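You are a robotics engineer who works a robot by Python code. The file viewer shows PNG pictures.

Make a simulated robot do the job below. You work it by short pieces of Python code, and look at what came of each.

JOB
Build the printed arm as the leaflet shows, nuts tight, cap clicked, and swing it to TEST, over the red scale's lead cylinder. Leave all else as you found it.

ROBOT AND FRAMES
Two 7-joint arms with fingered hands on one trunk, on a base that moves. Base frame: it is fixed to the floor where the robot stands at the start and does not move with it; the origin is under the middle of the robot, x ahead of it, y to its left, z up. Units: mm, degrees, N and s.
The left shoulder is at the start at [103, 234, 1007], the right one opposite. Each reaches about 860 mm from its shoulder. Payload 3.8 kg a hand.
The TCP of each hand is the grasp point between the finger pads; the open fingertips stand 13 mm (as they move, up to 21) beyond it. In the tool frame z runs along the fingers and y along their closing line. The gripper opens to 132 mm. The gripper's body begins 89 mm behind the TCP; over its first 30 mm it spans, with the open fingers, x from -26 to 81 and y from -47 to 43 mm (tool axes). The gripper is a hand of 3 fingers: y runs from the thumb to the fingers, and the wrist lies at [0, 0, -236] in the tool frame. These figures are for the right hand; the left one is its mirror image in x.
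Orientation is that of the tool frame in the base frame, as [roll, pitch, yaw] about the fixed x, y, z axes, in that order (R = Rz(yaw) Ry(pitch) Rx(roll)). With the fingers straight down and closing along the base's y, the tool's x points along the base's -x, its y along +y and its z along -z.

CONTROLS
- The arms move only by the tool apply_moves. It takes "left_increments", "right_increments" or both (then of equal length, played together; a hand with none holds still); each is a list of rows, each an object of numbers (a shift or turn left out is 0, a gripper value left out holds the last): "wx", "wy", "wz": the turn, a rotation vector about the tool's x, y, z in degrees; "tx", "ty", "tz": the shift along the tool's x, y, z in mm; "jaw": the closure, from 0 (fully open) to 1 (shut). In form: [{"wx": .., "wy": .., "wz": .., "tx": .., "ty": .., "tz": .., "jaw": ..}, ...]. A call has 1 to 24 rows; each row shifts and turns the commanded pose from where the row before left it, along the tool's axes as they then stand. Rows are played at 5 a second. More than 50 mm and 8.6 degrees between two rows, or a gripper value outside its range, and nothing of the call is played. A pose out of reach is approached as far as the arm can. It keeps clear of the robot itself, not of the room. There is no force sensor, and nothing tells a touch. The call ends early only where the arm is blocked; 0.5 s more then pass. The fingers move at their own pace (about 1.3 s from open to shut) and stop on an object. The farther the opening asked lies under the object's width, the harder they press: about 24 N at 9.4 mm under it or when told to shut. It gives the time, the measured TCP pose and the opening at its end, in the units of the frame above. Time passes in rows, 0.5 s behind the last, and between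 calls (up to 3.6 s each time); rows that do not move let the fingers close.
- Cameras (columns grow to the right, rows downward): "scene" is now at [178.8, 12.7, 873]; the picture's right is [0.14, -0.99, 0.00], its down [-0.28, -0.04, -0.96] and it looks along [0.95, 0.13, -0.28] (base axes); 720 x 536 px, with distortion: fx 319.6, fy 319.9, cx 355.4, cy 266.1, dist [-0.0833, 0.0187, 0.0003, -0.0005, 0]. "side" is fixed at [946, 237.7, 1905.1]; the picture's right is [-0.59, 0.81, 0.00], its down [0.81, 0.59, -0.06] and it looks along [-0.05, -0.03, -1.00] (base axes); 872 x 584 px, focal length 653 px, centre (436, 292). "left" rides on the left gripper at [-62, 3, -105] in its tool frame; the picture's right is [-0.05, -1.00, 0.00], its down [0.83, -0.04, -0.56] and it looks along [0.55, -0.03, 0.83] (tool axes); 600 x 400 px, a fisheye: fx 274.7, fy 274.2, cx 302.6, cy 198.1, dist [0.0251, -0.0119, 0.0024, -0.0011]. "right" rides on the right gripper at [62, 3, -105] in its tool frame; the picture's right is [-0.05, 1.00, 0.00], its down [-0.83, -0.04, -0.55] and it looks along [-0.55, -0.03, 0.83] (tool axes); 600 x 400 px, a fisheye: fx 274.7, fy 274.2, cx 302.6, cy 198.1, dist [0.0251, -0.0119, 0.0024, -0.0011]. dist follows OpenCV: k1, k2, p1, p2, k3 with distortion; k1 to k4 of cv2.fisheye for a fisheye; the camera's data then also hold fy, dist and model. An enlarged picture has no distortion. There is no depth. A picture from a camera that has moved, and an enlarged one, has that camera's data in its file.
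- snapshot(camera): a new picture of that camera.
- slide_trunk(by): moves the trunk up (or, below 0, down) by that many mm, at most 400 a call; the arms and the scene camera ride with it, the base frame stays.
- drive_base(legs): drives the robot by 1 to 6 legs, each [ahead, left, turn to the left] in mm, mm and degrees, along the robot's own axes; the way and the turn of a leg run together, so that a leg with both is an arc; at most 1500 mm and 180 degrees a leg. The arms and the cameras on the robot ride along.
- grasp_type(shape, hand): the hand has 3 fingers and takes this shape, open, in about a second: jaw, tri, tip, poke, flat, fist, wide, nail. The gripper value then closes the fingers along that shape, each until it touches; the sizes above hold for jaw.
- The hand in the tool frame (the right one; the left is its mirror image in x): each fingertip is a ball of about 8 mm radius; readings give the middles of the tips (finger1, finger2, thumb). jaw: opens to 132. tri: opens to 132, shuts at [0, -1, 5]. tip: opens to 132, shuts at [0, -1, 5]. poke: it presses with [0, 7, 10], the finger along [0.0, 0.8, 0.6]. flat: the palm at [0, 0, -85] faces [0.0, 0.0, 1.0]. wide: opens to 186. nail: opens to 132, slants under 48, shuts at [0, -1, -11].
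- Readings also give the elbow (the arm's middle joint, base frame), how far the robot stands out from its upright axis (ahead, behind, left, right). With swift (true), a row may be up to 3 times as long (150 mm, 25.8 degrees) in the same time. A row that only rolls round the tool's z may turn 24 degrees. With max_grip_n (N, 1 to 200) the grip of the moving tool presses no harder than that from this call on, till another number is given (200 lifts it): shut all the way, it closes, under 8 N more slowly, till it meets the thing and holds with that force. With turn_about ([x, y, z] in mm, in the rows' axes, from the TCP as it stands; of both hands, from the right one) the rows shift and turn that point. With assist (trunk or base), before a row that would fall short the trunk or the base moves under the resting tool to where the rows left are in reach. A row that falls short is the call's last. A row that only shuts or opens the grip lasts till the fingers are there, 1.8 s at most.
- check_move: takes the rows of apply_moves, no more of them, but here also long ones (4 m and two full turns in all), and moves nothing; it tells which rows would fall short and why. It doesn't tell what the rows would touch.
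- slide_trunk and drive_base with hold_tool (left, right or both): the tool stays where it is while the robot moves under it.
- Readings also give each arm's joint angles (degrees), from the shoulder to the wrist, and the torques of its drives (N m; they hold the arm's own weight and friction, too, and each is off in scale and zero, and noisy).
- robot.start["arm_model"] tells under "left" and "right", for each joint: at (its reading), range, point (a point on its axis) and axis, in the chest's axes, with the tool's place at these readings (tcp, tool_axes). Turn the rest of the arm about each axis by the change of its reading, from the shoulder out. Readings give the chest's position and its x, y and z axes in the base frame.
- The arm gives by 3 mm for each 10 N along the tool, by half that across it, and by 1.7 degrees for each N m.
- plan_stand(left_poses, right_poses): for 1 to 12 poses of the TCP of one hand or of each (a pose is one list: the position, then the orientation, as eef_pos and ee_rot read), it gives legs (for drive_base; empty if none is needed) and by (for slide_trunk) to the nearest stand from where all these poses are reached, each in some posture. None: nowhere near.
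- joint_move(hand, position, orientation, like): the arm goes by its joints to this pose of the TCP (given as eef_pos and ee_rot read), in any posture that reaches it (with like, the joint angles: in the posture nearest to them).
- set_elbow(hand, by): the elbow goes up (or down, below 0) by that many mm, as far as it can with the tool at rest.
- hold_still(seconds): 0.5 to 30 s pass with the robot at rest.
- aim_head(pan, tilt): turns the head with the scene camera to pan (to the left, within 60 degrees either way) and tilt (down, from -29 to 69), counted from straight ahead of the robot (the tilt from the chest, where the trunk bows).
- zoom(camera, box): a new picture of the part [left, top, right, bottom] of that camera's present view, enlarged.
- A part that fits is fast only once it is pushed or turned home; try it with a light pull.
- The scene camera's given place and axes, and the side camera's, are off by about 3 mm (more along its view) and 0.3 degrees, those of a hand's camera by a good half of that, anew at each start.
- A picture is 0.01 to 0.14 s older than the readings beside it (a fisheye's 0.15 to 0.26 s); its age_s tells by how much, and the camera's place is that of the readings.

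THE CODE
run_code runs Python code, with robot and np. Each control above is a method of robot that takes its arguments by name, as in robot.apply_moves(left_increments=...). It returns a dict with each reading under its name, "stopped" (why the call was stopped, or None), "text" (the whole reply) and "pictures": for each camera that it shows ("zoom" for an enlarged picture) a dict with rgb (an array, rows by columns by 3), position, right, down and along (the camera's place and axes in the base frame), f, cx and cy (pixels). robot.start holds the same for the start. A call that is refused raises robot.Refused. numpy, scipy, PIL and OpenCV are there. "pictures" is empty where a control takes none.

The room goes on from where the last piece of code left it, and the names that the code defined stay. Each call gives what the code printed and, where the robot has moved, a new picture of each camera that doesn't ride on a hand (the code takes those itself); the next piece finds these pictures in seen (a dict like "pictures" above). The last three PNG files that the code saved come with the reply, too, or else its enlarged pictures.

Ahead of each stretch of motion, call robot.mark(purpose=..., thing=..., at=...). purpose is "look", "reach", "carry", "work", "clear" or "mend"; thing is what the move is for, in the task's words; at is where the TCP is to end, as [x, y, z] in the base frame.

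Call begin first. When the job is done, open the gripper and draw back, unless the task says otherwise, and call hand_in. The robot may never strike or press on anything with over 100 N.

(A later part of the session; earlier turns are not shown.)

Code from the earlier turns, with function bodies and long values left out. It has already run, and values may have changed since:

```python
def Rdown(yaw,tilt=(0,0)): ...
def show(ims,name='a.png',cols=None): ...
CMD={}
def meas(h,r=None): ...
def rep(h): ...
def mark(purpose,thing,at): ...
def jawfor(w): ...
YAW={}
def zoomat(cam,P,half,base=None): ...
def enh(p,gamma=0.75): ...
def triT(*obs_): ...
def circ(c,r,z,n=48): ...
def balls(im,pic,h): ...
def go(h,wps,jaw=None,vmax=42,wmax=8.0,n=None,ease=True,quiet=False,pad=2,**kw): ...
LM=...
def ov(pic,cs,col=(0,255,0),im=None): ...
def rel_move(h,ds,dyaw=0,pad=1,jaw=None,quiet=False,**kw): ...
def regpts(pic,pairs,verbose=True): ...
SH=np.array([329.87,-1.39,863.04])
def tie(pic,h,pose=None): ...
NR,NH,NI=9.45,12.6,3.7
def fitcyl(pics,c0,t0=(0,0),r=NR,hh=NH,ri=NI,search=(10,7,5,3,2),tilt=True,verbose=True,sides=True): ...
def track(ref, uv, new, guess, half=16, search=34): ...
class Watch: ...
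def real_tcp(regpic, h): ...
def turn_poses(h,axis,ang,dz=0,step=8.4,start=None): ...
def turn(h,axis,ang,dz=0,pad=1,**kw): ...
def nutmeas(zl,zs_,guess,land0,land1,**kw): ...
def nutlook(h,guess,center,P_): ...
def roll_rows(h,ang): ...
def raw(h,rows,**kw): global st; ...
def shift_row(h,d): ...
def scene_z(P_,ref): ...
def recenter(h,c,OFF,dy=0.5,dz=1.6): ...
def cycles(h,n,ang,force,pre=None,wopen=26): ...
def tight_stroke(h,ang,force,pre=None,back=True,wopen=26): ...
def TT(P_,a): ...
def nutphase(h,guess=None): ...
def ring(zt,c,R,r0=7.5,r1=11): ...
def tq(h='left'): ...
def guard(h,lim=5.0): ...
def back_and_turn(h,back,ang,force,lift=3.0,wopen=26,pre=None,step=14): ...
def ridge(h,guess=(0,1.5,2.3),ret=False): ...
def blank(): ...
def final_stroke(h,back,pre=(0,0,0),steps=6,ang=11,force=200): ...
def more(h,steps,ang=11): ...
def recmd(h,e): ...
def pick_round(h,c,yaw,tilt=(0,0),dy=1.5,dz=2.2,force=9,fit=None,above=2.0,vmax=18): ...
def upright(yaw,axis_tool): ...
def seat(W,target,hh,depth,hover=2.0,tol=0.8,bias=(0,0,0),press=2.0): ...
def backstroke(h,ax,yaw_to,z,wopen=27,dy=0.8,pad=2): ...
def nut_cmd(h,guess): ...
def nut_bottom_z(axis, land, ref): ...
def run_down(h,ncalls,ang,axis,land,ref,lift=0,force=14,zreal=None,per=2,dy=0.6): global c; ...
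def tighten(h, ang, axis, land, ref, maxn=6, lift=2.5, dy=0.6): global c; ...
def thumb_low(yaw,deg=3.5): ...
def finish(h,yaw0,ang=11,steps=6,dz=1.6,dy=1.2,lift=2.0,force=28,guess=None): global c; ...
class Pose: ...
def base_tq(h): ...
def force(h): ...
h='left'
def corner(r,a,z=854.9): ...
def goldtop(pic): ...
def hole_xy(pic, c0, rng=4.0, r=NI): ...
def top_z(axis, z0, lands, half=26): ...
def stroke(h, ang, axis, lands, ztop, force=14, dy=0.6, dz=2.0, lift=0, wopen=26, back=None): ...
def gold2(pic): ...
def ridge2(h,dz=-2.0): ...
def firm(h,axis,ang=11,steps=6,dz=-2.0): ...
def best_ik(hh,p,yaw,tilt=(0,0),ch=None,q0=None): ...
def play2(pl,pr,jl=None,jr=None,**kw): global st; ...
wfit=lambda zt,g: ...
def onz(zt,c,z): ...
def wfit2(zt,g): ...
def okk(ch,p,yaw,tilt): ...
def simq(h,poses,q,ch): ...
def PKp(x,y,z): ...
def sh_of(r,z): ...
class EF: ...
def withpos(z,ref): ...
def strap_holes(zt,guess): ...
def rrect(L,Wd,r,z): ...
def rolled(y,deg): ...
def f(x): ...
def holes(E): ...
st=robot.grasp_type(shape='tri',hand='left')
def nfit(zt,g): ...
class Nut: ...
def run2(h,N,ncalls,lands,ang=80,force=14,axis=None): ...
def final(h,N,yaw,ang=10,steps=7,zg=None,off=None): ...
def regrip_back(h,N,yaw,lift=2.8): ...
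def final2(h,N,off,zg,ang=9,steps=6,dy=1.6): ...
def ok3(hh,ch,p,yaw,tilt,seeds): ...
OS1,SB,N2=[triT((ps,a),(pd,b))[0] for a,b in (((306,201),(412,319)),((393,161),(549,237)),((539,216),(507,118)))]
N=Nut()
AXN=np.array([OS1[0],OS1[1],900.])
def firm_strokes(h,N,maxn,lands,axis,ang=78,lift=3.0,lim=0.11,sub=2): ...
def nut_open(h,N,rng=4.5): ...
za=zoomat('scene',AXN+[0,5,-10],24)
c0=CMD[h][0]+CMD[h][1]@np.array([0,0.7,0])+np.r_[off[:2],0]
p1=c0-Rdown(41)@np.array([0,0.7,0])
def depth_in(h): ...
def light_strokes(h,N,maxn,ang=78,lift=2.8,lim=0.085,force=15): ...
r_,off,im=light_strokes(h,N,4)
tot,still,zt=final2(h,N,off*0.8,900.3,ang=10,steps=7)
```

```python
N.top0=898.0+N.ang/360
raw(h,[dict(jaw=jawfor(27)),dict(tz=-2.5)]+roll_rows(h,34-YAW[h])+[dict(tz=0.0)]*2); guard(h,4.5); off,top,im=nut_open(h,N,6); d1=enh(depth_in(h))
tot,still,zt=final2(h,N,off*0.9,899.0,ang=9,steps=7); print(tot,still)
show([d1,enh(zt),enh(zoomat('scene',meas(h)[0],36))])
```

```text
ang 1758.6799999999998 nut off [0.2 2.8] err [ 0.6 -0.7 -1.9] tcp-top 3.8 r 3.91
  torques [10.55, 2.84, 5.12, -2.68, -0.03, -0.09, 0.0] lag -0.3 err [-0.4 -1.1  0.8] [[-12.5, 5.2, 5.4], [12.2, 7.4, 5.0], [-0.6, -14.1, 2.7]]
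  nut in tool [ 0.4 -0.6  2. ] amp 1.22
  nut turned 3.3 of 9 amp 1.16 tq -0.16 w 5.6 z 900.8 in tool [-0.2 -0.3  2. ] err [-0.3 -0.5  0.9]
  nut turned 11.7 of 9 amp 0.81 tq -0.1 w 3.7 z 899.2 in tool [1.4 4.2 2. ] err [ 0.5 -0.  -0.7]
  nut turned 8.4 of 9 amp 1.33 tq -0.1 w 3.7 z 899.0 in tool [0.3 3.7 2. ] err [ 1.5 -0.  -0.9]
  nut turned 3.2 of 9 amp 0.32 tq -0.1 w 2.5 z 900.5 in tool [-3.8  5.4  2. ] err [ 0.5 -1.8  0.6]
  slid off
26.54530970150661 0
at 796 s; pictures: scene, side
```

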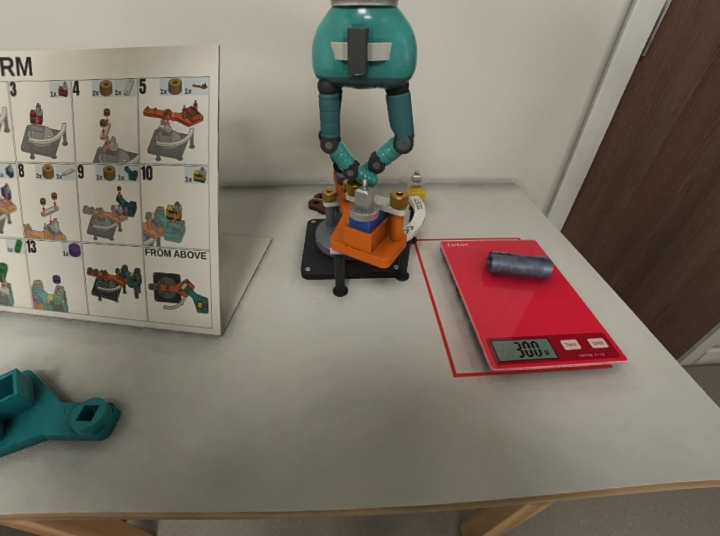

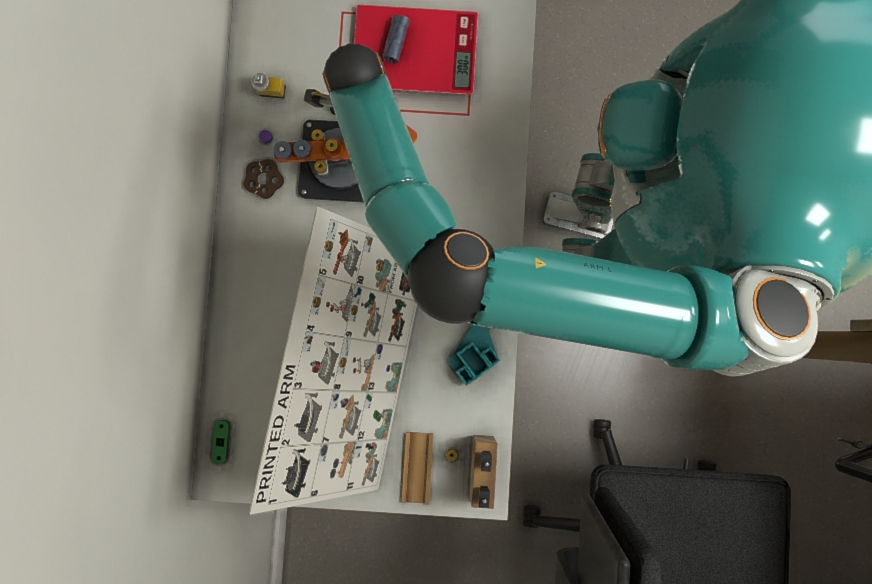

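```python
rep(h); ims=[enh(zt)]
raw(h,[dict(jaw=jawfor(27),tz=-2.5)]+roll_rows(h,25-YAW[h])+[dict(tz=0.0)]*2); guard(h,4.5); off,top,im=nut_open(h,N,8)
za=zoomat('scene',meas(h)[0]+[0,0,-4],32); zb=zoomat(h,meas(h)[0]+[0,0,-5],30); rep(h)
show([balls(enh(zb),zb,h),balls(enh(za),za,h),ims[0],enh(depth_in(h))],cols=2)
```

```text
left p [261.2 -11.9 905.9] yaw -11.0 zax [ 0.   -0.01 -1.  ] err [ 1.1 -3.1  6. ] [-0.4 -0.2  0. ] w 0.0 t 796.1 stopped None
   q [107.3, 31.0, -105.9, 75.9, -68.3, 64.4, -33.8] elb [ 129.  228. 1261.] tips [[-12.3, 8.5, 7.1], [12.2, -10.4, -1.2], [-0.2, -1.2, -1.1]]
  ang 1758.6799999999998 nut off [0.5 3.4] err [-0.  -0.9 -0.8] tcp-top 3.6 r 3.89
left p [260.1  -9.6 901.6] yaw 25.0 zax [-0. -0. -1.] err [-0.  -0.9 -0.8] [-0.   0.1  0. ] w 27.0 t 798.0 stopped None
   q [108.9, 30.4, -109.2, 75.8, -65.3, 62.4, 0.8] elb [ 128.  223. 1263.] tips [[-12.0, 22.8, 6.1], [12.0, 22.4, 4.9], [0.2, -22.3, 3.9]]
at 798 s; pictures: scene, side, a.png
```

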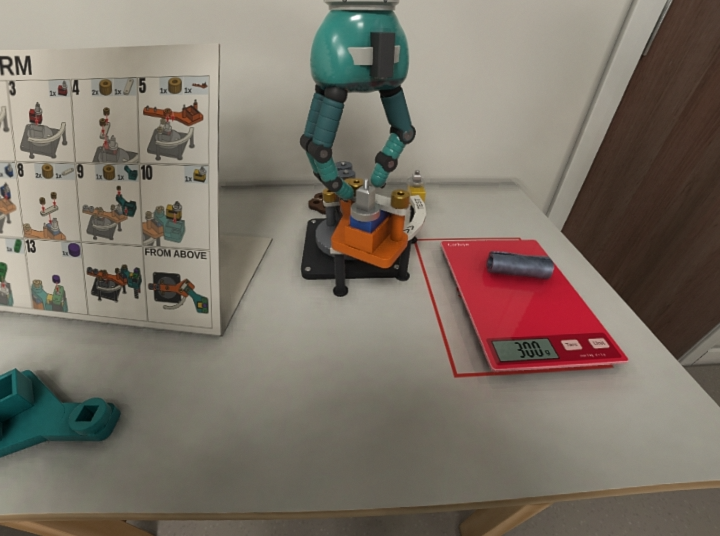

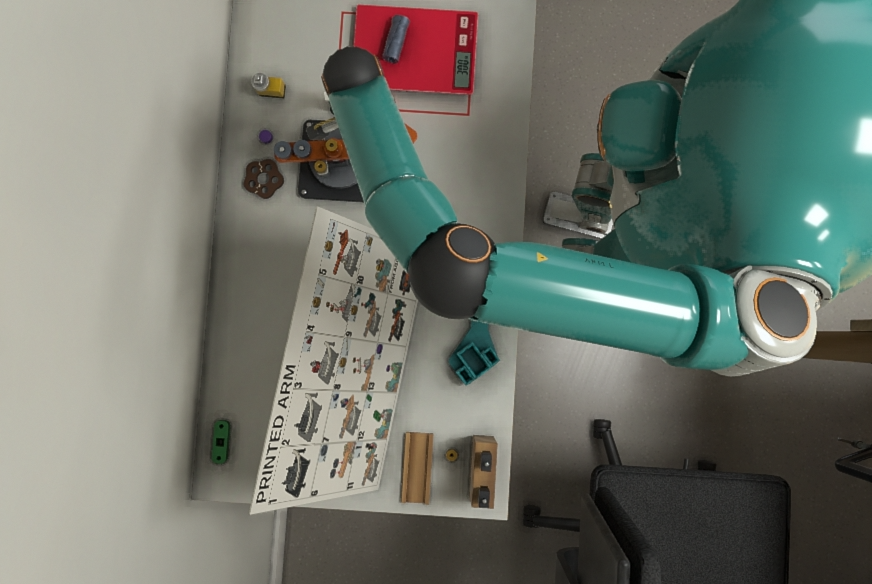

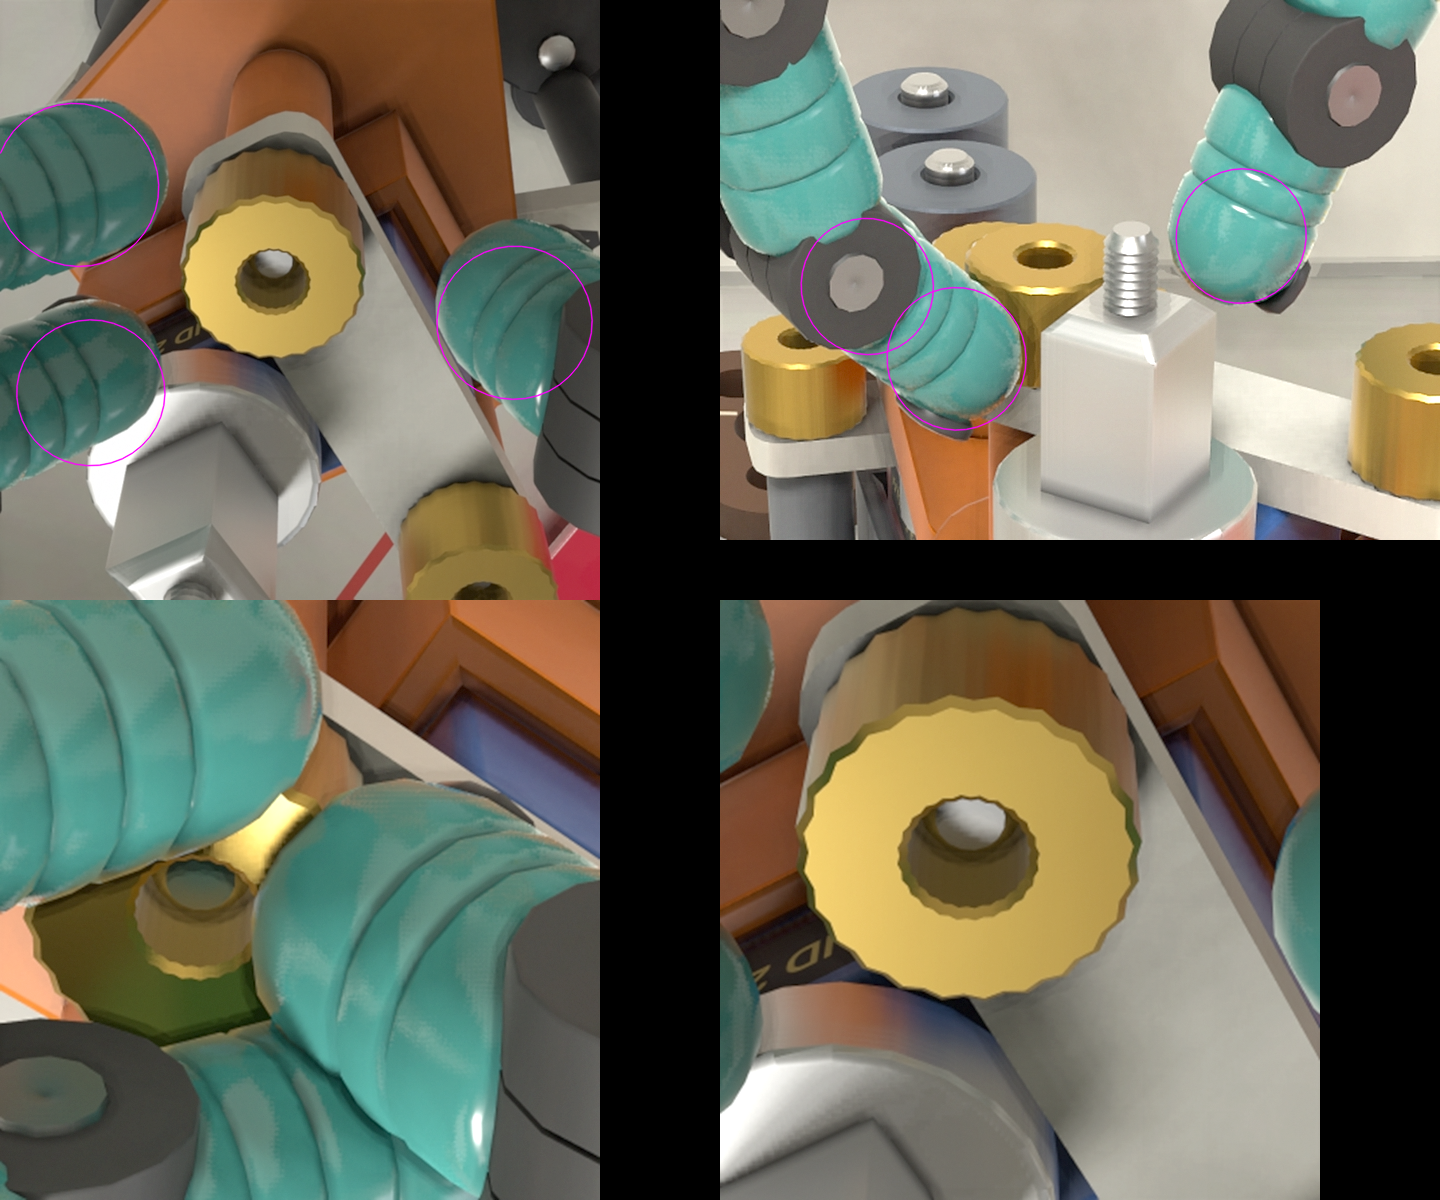

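```python
def deep(h,N,off,y0,zc,ang=8,steps=3,dy=1.4):
    c0=CMD[h][0]+CMD[h][1]@np.array([0,0.7,0])+np.r_[off[:2],0]; p1=c0-Rdown(y0)@np.array([0,dy,0]); zu=CMD[h][0][2]; p1[2]=zu-1
    go(h,[(p1,y0,(0,0))],ease=False,n=1,pad=2,quiet=True); off2,top,im=nut_open(h,N,5); d=(off2-CMD[h][1]@np.array([0,dy-0.7,0]))*0.7; d[2]=zc-CMD[h][0][2]
    raw(h,[shift_row(h,d),dict(tz=0.0),dict(jaw=1.0),dict(tz=0.0)],max_grip_n=28); tq(h); print('  z',meas(h)[0][2].round(1),'w',st[h+'_grip_width'])
    return firm(h,CMD[h][0]+CMD[h][1]@np.array([0,dy,0]),ang=ang,steps=steps,dz=898-meas(h)[0][2])
tot,still,zt=deep(h,N,off,22,897.6); print(tot,still)
show([enh(zt),enh(zoomat('scene',meas(h)[0],36))])
```

```text
ang 1758.6799999999998 nut off [-0.2  0.3] err [ 1.1  0.4 -2. ] tcp-top 1.4 r 3.78
  torques [7.8, 3.52, 1.31, -0.48, 0.06, 1.16, 0.14] lag -0.1 err [ 0.7 -3.4  1.6] [[-12.6, 7.2, 5.1], [12.2, 3.9, 4.6], [0.2, -8.8, 3.9]]
  z 899.2 w 0.0
  nut in tool [-1.4  2.3  1.2] amp 1.21
  nut turned 10.9 of 8 amp 0.05 tq 0.02 w 0.0 z 895.6 in tool [ 6.3 -1.3  1.2] err [ 1.6 -5.  -2. ]
  slid off
10.888791605365746 0
at 806 s; pictures: scene, side, a.png
```

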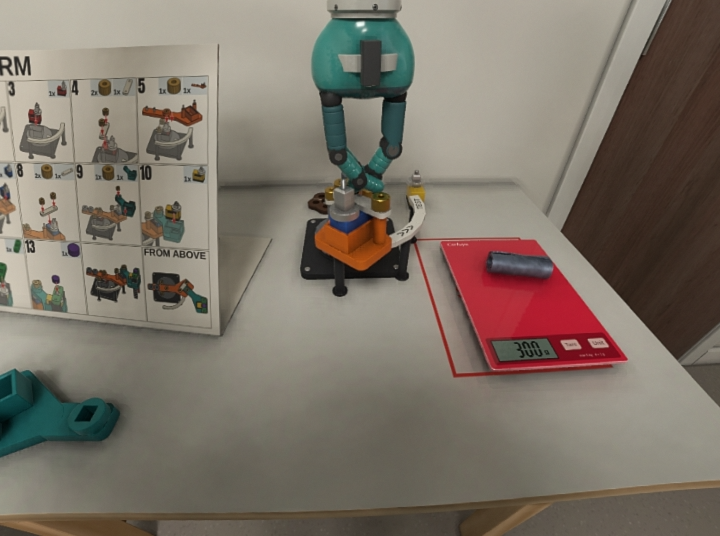

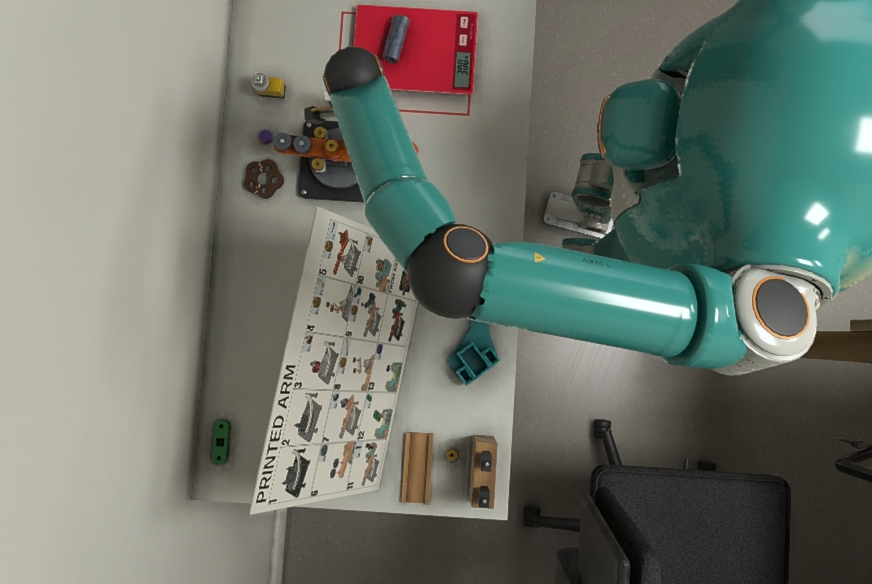

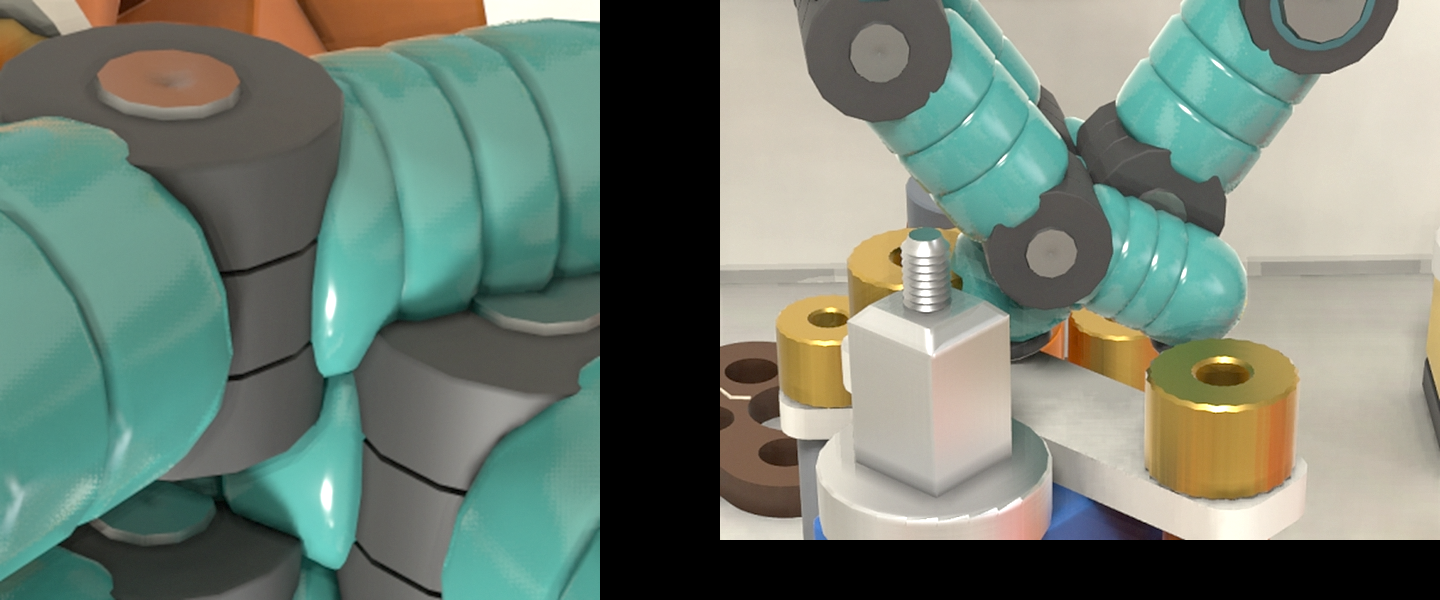

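```python
mark('mend','second nut on the second strap',CMD[h][0]+[0,8,22]); rep(h)
rel_move(h,[(0,0,8),(0,0,9),(0,0,7),(0,6,0)],jaw=[None,None,jawfor(27),None],pad=4)
za=zoomat('scene',(255,-10,885),55); zb=zoomat(h,(250,-5,890),48)
show([enh(zb),enh(za)]); print(force(h).round(1))
```

```text
left p [260.9 -13.4 897. ] yaw 5.7 zax [-0. -0. -1.] err [ 0.4 -7.1 -0.6] [-0.2  0.2 -0.3] w 0.0 t 804.3 stopped None
   q [107.7, 30.3, -108.1, 75.5, -66.6, 62.6, -18.0] elb [ 127.  226. 1260.] tips [[-11.7, -12.1, -2.5], [12.1, -13.3, -2.1], [0.1, 7.5, -0.5]]
left p [262.4  -2.1 919.7] yaw 5.9 zax [-0. -0. -1.] err [ 2.  -1.8 -1.9] [-0.   0.2 -0.1] w 26.0 t 807.9 stopped None
   q [109.5, 32.8, -107.3, 77.1, -65.8, 64.8, -18.4] elb [ 127.  237. 1270.] tips [[-12.2, 21.0, 5.2], [11.8, 20.6, 4.9], [-0.4, -23.2, 3.8]]
[-1.1 -0.7  0.1]
at 808 s; pictures: scene, side, a.png
```

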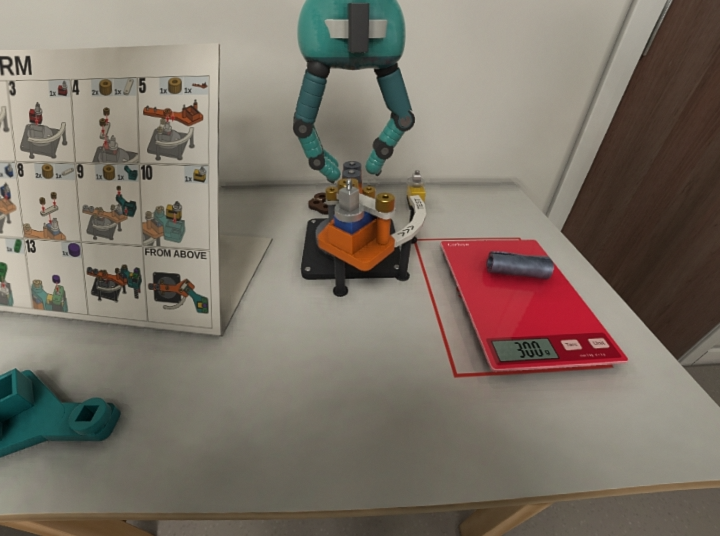

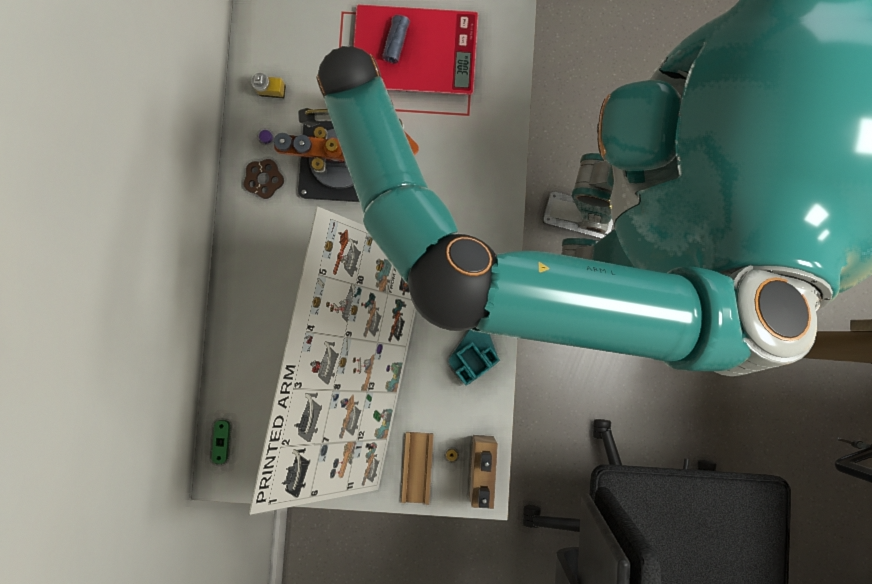

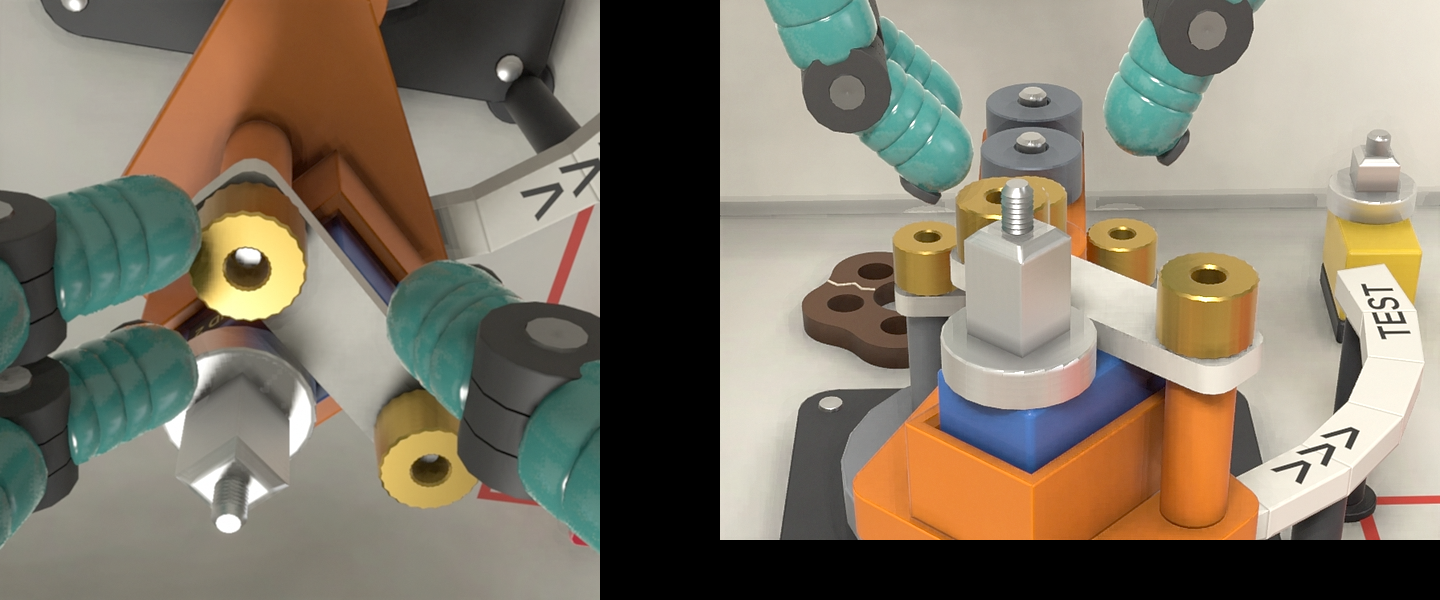

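```python
rs=regpts(za,[(LM['scBL'],np.array([110,404.]))]); rl=regpts(zb,[(np.array([270.3,-61.4,771.2]),np.array([509,68.])),(LM['scFL'],np.array([74,2.]))])
for nm,a,b in (('n1',(247,265),(283,196)),('SB',(228,522),(297,186)),('n2',(431,469),(490,274))):
    for L_,tag in ((zb,'raw'),(rl,'reg')):
        X,e=triT((L_,a),(rs,b)); print(nm,tag,X.round(2),e,'r %.1f az %.1f'%(np.linalg.norm((X-SH)[:2]),np.degrees(np.arctan2(*(X-SH)[1::-1]))%360))
c1,t1,i1=fitcyl([rl,rs],triT((rl,(247,265)),(rs,(283,196)))[0],tilt=False,search=(5,4,3,2)); c2,t2,i2=fitcyl([rl,rs],triT((rl,(431,469)),(rs,(490,274)))[0],tilt=False,search=(5,4,3,2))
z1=zoomat(h,c1,16); z2=zoomat(h,c2,16); z3=zoomat('scene',c1+[0,-3,-5],22)
show([enh(z1),enh(z2),enh(z3),i1[1]],cols=2)
```

```text
reg [ 0.52 -0.59] [0. 0.]
reg [ 0.06 -1.47] [ 1.1  3.6 -1.  -3.4]
n1 raw [261.93   5.04 899.6 ] [0.08 0.08] r 68.2 az 174.6
n1 reg [263.24   5.1  898.99] [0.15 0.15] r 66.9 az 174.4
SB raw [225.46   2.64 918.51] [0.03 0.03] r 104.5 az 177.8
SB reg [226.84   2.7  917.87] [0.05 0.05] r 103.1 az 177.7
n2 raw [226.73 -33.36 899.71] [0.29 0.29] r 108.0 az 197.2
n2 reg [227.99 -33.37 899.  ] [0.47 0.47] r 106.8 az 197.4
pfit [262.8    5.18 899.24] n 297 med 0.75
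pfit [227.62 -33.48 898.76] n 317 med 0.71
at 808 s; pictures: a.png
```

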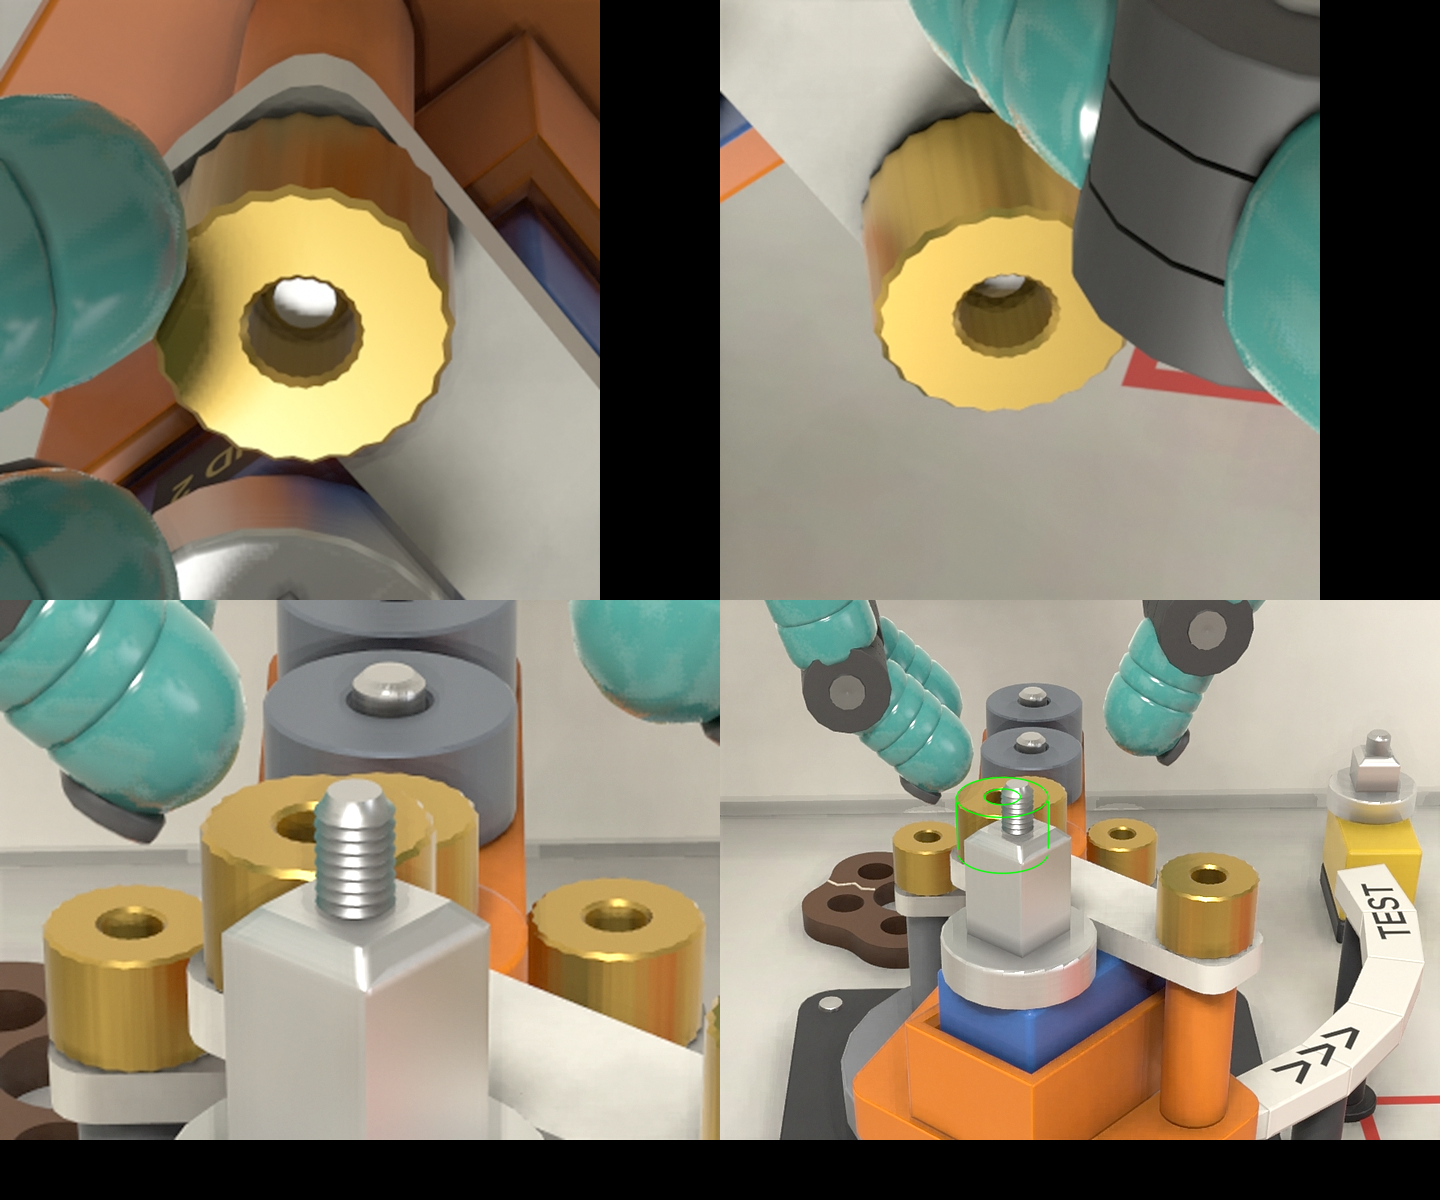

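```python
N1b=np.array([261.3,5.0,898.4]); mark('work','second nut on the second strap',N1b)
N.top0=898.4+N.ang/360; N.hist=[]; y0=24
p1=N1b-Rdown(y0)@np.array([0,0.7,0])+[-0.4,0.5,4.5]
go(h,[(p1+[0,-1,7],y0-5,(0,0)),(p1,y0,(0,0))],vmax=10,pad=3,quiet=True); base_tq(h); off,top,im=nut_open(h,N,5)
d=(off-CMD[h][1]@np.array([0,0.5,0]))*0.8; d[2]=899.3-meas(h)[0][2]
raw(h,[shift_row(h,d),dict(tz=0.0),dict(jaw=jawfor(3)),dict(tz=0.0)],max_grip_n=22); tq(h); print('z',meas(h)[0][2].round(1),'w',st[h+'_grip_width'],force(h).round(1))
ph,am,rt,zt=ridge2(h,898.4-meas(h)[0][2]); print(rt.round(1),am); show([enh(zt),enh(zoomat('scene',meas(h)[0],30))])
```

```text
ang 1758.6799999999998 nut off [-0.1 -0.1] err [-0.2 -0.5 -1.7] tcp-top 2.8 r 3.90
  torques [10.22, 3.78, 4.72, -1.81, 0.03, 0.3, 0.05] lag 0.0 err [ 1.2 -1.1 -0.3] [[-11.7, 8.7, 4.1], [12.5, 10.2, 3.7], [-0.4, -11.3, 3.6]]
z 900.7 w 7.0 [-0.6  1.2 -3.2]
[0.4 2.  2.3] 1.5390377579519763
at 812 s; pictures: scene, side, a.png
```

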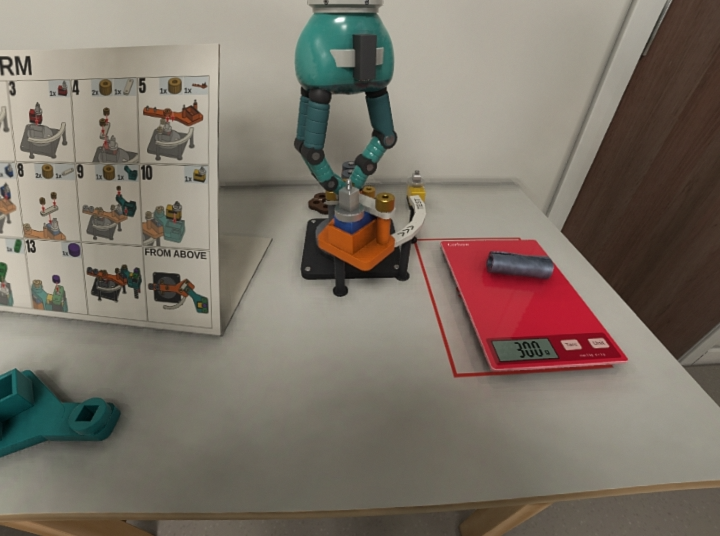

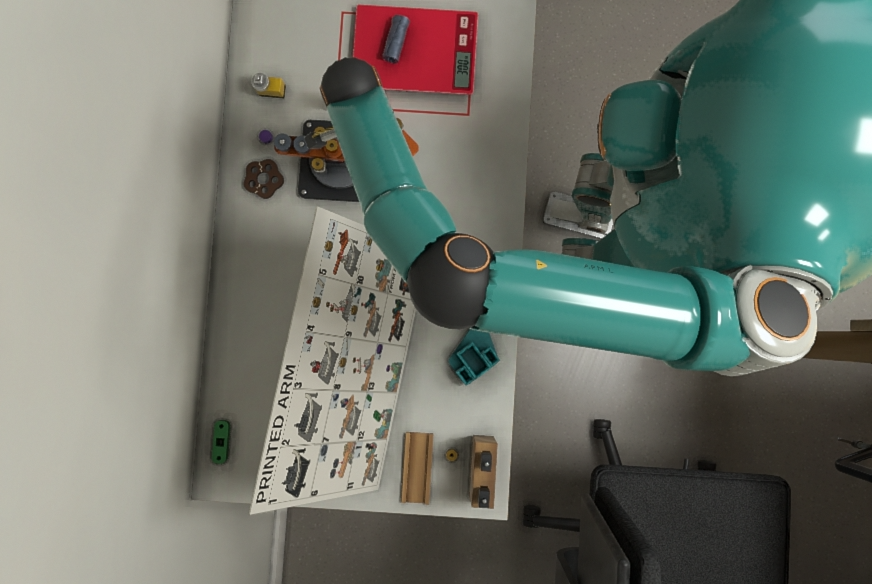

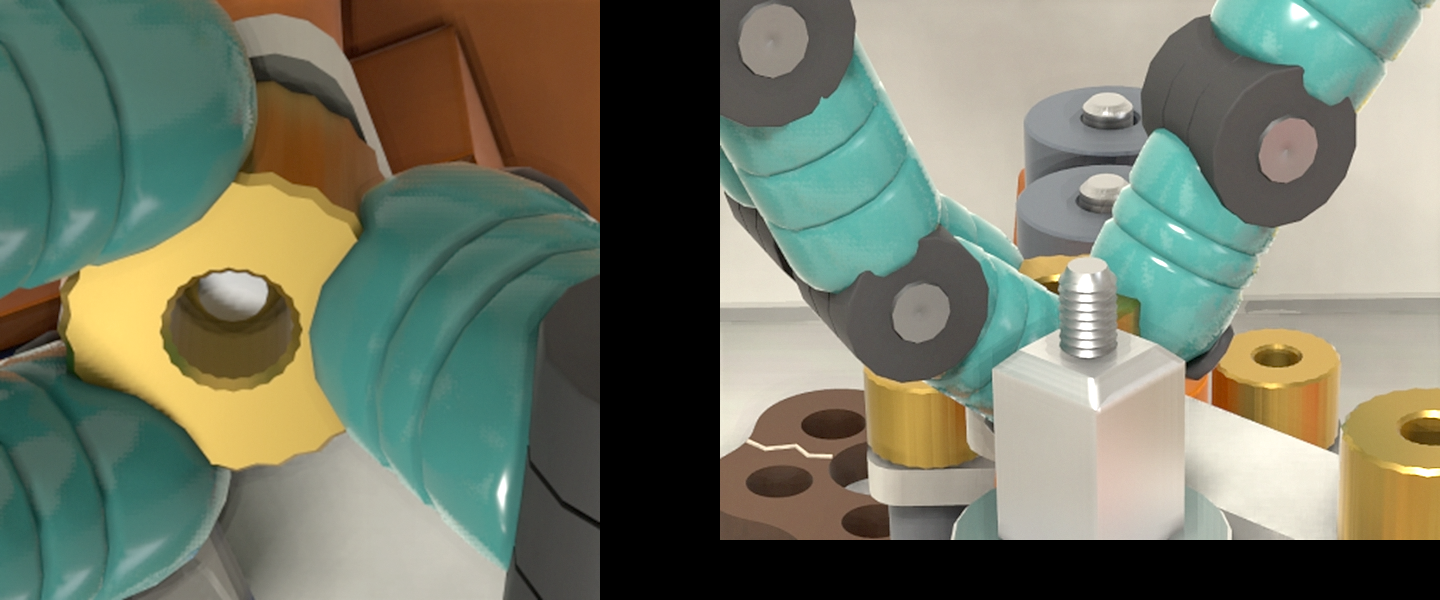

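```python
import inspect
mark('work','nut on the second strap',CMD[h][0])
r=firm(h,CMD[h][0]+CMD[h][1]@np.array([0,1.6,0]),ang=8,steps=3,dz=-2.3); print(r[:2]); 
from PIL import Image
Image.fromarray(r[2]['rgb']).save('a.png')
```

```text
nut in tool [0.4 2.  2.3] amp 1.46
  nut turned 1.8 of 8 amp 1.63 tq -0.05 w 6.6 z 899.9 in tool [0.1 1.8 2.3] err [ 0.2 -0.6 -1.1]
  nut turned 10.2 of 8 amp 1.55 tq 0.07 w 5.0 z 899.5 in tool [0.5 4.4 2.3] err [ 1.8 -2.4 -1.5]
  nut turned 1.0 of 8 amp 0.65 tq -0.01 w 5.0 z 899.2 in tool [0.2 5.  2.3] err [ 1.6 -3.  -1.8]
(np.float64(12.992877521447458), 1)
at 816 s; pictures: scene, side, a.png
```

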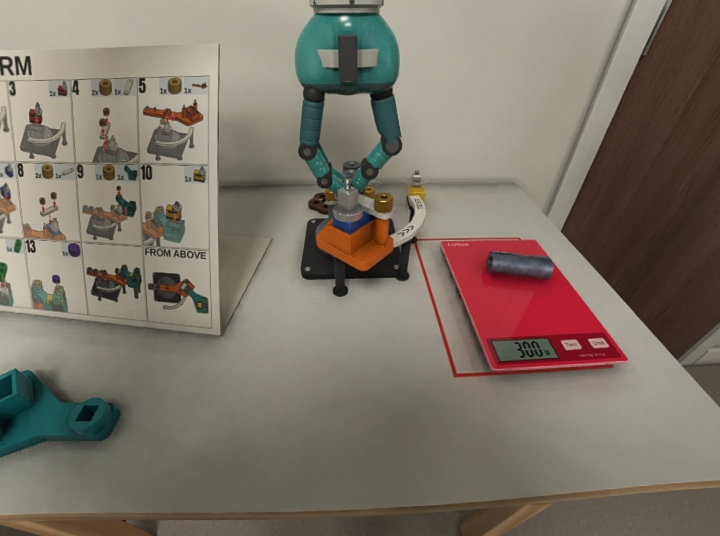

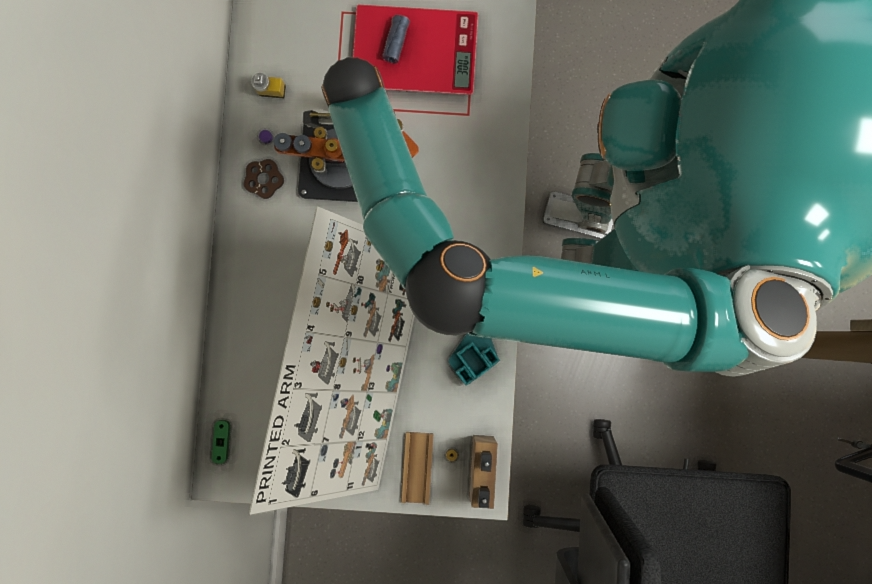

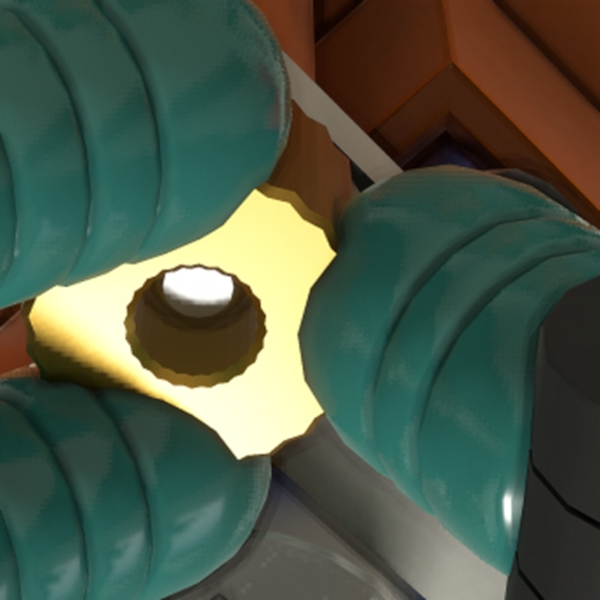

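```python
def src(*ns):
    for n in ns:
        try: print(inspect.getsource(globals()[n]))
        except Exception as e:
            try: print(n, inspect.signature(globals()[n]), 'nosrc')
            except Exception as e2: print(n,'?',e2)
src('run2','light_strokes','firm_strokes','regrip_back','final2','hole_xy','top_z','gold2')
print(st['text'])
print(N.__dict__ if hasattr(N,'__dict__') else N)
```

```text
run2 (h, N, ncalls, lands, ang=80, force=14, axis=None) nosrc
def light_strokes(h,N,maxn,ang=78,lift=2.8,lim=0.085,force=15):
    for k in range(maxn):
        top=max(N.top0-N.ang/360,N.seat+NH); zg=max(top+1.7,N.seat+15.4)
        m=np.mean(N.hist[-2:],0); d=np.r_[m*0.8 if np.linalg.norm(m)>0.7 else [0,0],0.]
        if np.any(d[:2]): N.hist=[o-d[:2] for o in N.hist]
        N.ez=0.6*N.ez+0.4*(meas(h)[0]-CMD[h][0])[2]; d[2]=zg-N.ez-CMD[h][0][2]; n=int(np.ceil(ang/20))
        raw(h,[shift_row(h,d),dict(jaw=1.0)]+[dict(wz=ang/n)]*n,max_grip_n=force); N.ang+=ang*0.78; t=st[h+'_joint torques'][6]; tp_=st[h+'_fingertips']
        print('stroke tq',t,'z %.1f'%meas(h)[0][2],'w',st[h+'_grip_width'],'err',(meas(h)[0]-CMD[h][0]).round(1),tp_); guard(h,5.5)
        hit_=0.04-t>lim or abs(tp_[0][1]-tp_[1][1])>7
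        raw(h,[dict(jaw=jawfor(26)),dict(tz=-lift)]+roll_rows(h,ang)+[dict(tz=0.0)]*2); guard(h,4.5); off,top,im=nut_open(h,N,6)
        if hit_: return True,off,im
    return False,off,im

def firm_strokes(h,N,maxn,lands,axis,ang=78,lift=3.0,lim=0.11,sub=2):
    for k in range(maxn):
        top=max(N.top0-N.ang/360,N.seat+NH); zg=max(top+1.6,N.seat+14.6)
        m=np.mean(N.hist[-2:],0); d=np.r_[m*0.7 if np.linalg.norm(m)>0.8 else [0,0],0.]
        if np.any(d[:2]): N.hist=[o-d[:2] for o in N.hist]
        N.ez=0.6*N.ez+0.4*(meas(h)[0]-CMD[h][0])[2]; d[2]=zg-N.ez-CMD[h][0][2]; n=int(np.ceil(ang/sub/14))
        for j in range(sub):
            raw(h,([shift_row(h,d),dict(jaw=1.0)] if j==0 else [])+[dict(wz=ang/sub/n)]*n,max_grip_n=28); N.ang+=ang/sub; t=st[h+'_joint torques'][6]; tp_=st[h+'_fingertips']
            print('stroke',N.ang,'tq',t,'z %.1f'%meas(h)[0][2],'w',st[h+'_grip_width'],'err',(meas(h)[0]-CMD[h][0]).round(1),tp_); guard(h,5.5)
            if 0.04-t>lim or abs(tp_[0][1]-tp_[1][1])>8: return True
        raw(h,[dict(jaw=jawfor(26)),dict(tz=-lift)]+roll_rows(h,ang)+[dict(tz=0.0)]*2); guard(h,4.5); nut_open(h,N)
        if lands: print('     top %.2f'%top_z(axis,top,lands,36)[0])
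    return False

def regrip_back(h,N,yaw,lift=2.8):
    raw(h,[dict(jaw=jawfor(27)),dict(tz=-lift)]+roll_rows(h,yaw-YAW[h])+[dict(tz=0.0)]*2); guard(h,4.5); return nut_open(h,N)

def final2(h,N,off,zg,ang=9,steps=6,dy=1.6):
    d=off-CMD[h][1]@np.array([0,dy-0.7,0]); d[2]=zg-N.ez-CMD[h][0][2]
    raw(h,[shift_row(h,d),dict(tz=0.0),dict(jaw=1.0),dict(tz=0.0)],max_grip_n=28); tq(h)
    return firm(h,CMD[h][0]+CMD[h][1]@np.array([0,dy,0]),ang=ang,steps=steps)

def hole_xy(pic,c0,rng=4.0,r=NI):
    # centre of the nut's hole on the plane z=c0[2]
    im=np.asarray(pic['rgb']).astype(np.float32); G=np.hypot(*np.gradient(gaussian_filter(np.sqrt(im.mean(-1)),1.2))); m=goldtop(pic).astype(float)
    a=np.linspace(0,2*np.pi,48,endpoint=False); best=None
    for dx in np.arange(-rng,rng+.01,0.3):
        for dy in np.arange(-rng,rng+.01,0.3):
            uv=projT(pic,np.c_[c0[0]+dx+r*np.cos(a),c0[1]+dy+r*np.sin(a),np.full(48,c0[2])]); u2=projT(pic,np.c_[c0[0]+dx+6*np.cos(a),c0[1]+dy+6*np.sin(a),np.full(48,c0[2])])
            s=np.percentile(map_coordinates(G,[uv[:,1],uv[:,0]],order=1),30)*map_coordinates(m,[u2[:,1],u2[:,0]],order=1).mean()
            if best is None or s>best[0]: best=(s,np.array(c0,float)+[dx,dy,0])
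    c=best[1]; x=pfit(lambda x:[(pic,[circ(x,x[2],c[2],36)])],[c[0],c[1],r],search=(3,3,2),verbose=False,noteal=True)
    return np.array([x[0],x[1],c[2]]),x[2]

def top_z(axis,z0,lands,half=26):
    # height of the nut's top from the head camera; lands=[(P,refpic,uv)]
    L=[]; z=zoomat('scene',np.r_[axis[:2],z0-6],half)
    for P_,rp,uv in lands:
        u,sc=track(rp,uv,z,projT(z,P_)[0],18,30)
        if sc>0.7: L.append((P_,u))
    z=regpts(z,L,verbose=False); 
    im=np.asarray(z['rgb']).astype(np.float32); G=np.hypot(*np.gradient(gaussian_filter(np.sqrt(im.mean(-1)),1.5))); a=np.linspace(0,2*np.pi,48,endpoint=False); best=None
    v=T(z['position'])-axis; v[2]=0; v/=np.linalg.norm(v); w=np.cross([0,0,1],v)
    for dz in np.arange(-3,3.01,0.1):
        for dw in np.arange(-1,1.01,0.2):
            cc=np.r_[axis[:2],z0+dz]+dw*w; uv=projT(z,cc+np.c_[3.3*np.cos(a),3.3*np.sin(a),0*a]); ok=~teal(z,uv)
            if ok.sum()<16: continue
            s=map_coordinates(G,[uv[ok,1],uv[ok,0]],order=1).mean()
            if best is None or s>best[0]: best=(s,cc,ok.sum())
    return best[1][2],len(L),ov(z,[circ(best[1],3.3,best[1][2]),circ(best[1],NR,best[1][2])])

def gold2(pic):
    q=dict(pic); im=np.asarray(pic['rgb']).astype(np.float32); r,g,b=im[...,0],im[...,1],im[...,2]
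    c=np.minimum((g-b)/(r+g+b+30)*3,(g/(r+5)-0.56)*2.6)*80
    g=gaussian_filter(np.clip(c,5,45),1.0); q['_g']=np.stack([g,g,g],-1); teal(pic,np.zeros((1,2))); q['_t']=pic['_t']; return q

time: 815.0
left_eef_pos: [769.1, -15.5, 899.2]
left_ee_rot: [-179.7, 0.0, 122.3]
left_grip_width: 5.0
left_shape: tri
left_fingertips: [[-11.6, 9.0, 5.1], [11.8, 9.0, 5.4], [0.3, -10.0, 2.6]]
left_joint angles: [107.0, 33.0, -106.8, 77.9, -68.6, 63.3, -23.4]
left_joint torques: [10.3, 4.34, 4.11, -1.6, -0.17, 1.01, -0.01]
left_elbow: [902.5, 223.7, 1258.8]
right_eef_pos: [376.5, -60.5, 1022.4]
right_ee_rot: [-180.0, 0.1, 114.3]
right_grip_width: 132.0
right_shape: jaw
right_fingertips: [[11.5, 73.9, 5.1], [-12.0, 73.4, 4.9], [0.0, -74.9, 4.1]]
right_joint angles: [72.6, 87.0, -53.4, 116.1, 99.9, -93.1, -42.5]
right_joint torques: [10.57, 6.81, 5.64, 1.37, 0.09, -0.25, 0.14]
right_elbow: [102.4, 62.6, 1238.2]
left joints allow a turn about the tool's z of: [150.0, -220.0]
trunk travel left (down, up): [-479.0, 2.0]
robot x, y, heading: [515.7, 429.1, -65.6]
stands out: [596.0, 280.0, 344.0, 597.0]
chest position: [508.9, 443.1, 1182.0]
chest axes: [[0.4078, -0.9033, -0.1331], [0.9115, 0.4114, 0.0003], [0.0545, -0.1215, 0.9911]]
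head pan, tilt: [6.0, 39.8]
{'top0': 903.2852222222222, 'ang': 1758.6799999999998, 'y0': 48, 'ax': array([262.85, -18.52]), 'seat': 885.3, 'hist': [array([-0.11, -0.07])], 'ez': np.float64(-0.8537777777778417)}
at 816 s; pictures: none, as the robot has not moved
```

```python
mark('work','nut on the second strap',CMD[h][0])
d=CMD[h][1]@np.array([0.2,5.0,0]); print(d, meas(h)[0]+d)
raw(h,[dict(jaw=jawfor(27),tz=-0.8),dict(tz=-2.0)]+roll_rows(h,45)+[dict(tz=0.0)]*2); guard(h,4.5)
off,top,im=nut_open(h,N,6); print(off,top,meas(h)[0],YAW); 
ph0,am,rt,zt=ridge2(h,898.4-meas(h)[0][2]); print(ph0,am,rt)
show([im,zt['rgb']],'a.png') if 0 else None
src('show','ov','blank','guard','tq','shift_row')
Image.fromarray(np.asarray(zt['rgb'])).save('a.png')
```

```text
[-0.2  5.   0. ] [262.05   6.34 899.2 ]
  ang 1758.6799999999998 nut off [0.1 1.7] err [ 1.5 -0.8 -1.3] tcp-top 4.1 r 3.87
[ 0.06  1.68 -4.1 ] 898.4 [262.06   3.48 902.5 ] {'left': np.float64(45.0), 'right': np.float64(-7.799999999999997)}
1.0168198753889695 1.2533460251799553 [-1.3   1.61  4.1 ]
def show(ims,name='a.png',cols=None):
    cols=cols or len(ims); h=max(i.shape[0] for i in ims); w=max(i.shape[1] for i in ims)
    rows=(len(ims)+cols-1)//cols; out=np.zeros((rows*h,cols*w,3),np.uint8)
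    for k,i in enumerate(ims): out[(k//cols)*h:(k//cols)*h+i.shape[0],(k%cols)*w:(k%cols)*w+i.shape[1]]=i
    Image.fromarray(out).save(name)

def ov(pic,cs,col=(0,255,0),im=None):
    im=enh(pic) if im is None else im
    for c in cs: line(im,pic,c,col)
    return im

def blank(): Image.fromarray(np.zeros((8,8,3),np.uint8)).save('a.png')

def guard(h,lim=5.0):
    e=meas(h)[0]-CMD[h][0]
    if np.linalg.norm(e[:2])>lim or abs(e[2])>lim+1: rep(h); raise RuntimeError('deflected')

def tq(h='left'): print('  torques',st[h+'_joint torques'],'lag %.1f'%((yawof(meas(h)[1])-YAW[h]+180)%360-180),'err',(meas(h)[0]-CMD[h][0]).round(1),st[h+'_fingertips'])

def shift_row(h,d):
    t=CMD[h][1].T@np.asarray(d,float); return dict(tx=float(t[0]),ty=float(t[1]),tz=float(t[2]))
at 819 s; pictures: scene, side, a.png
```

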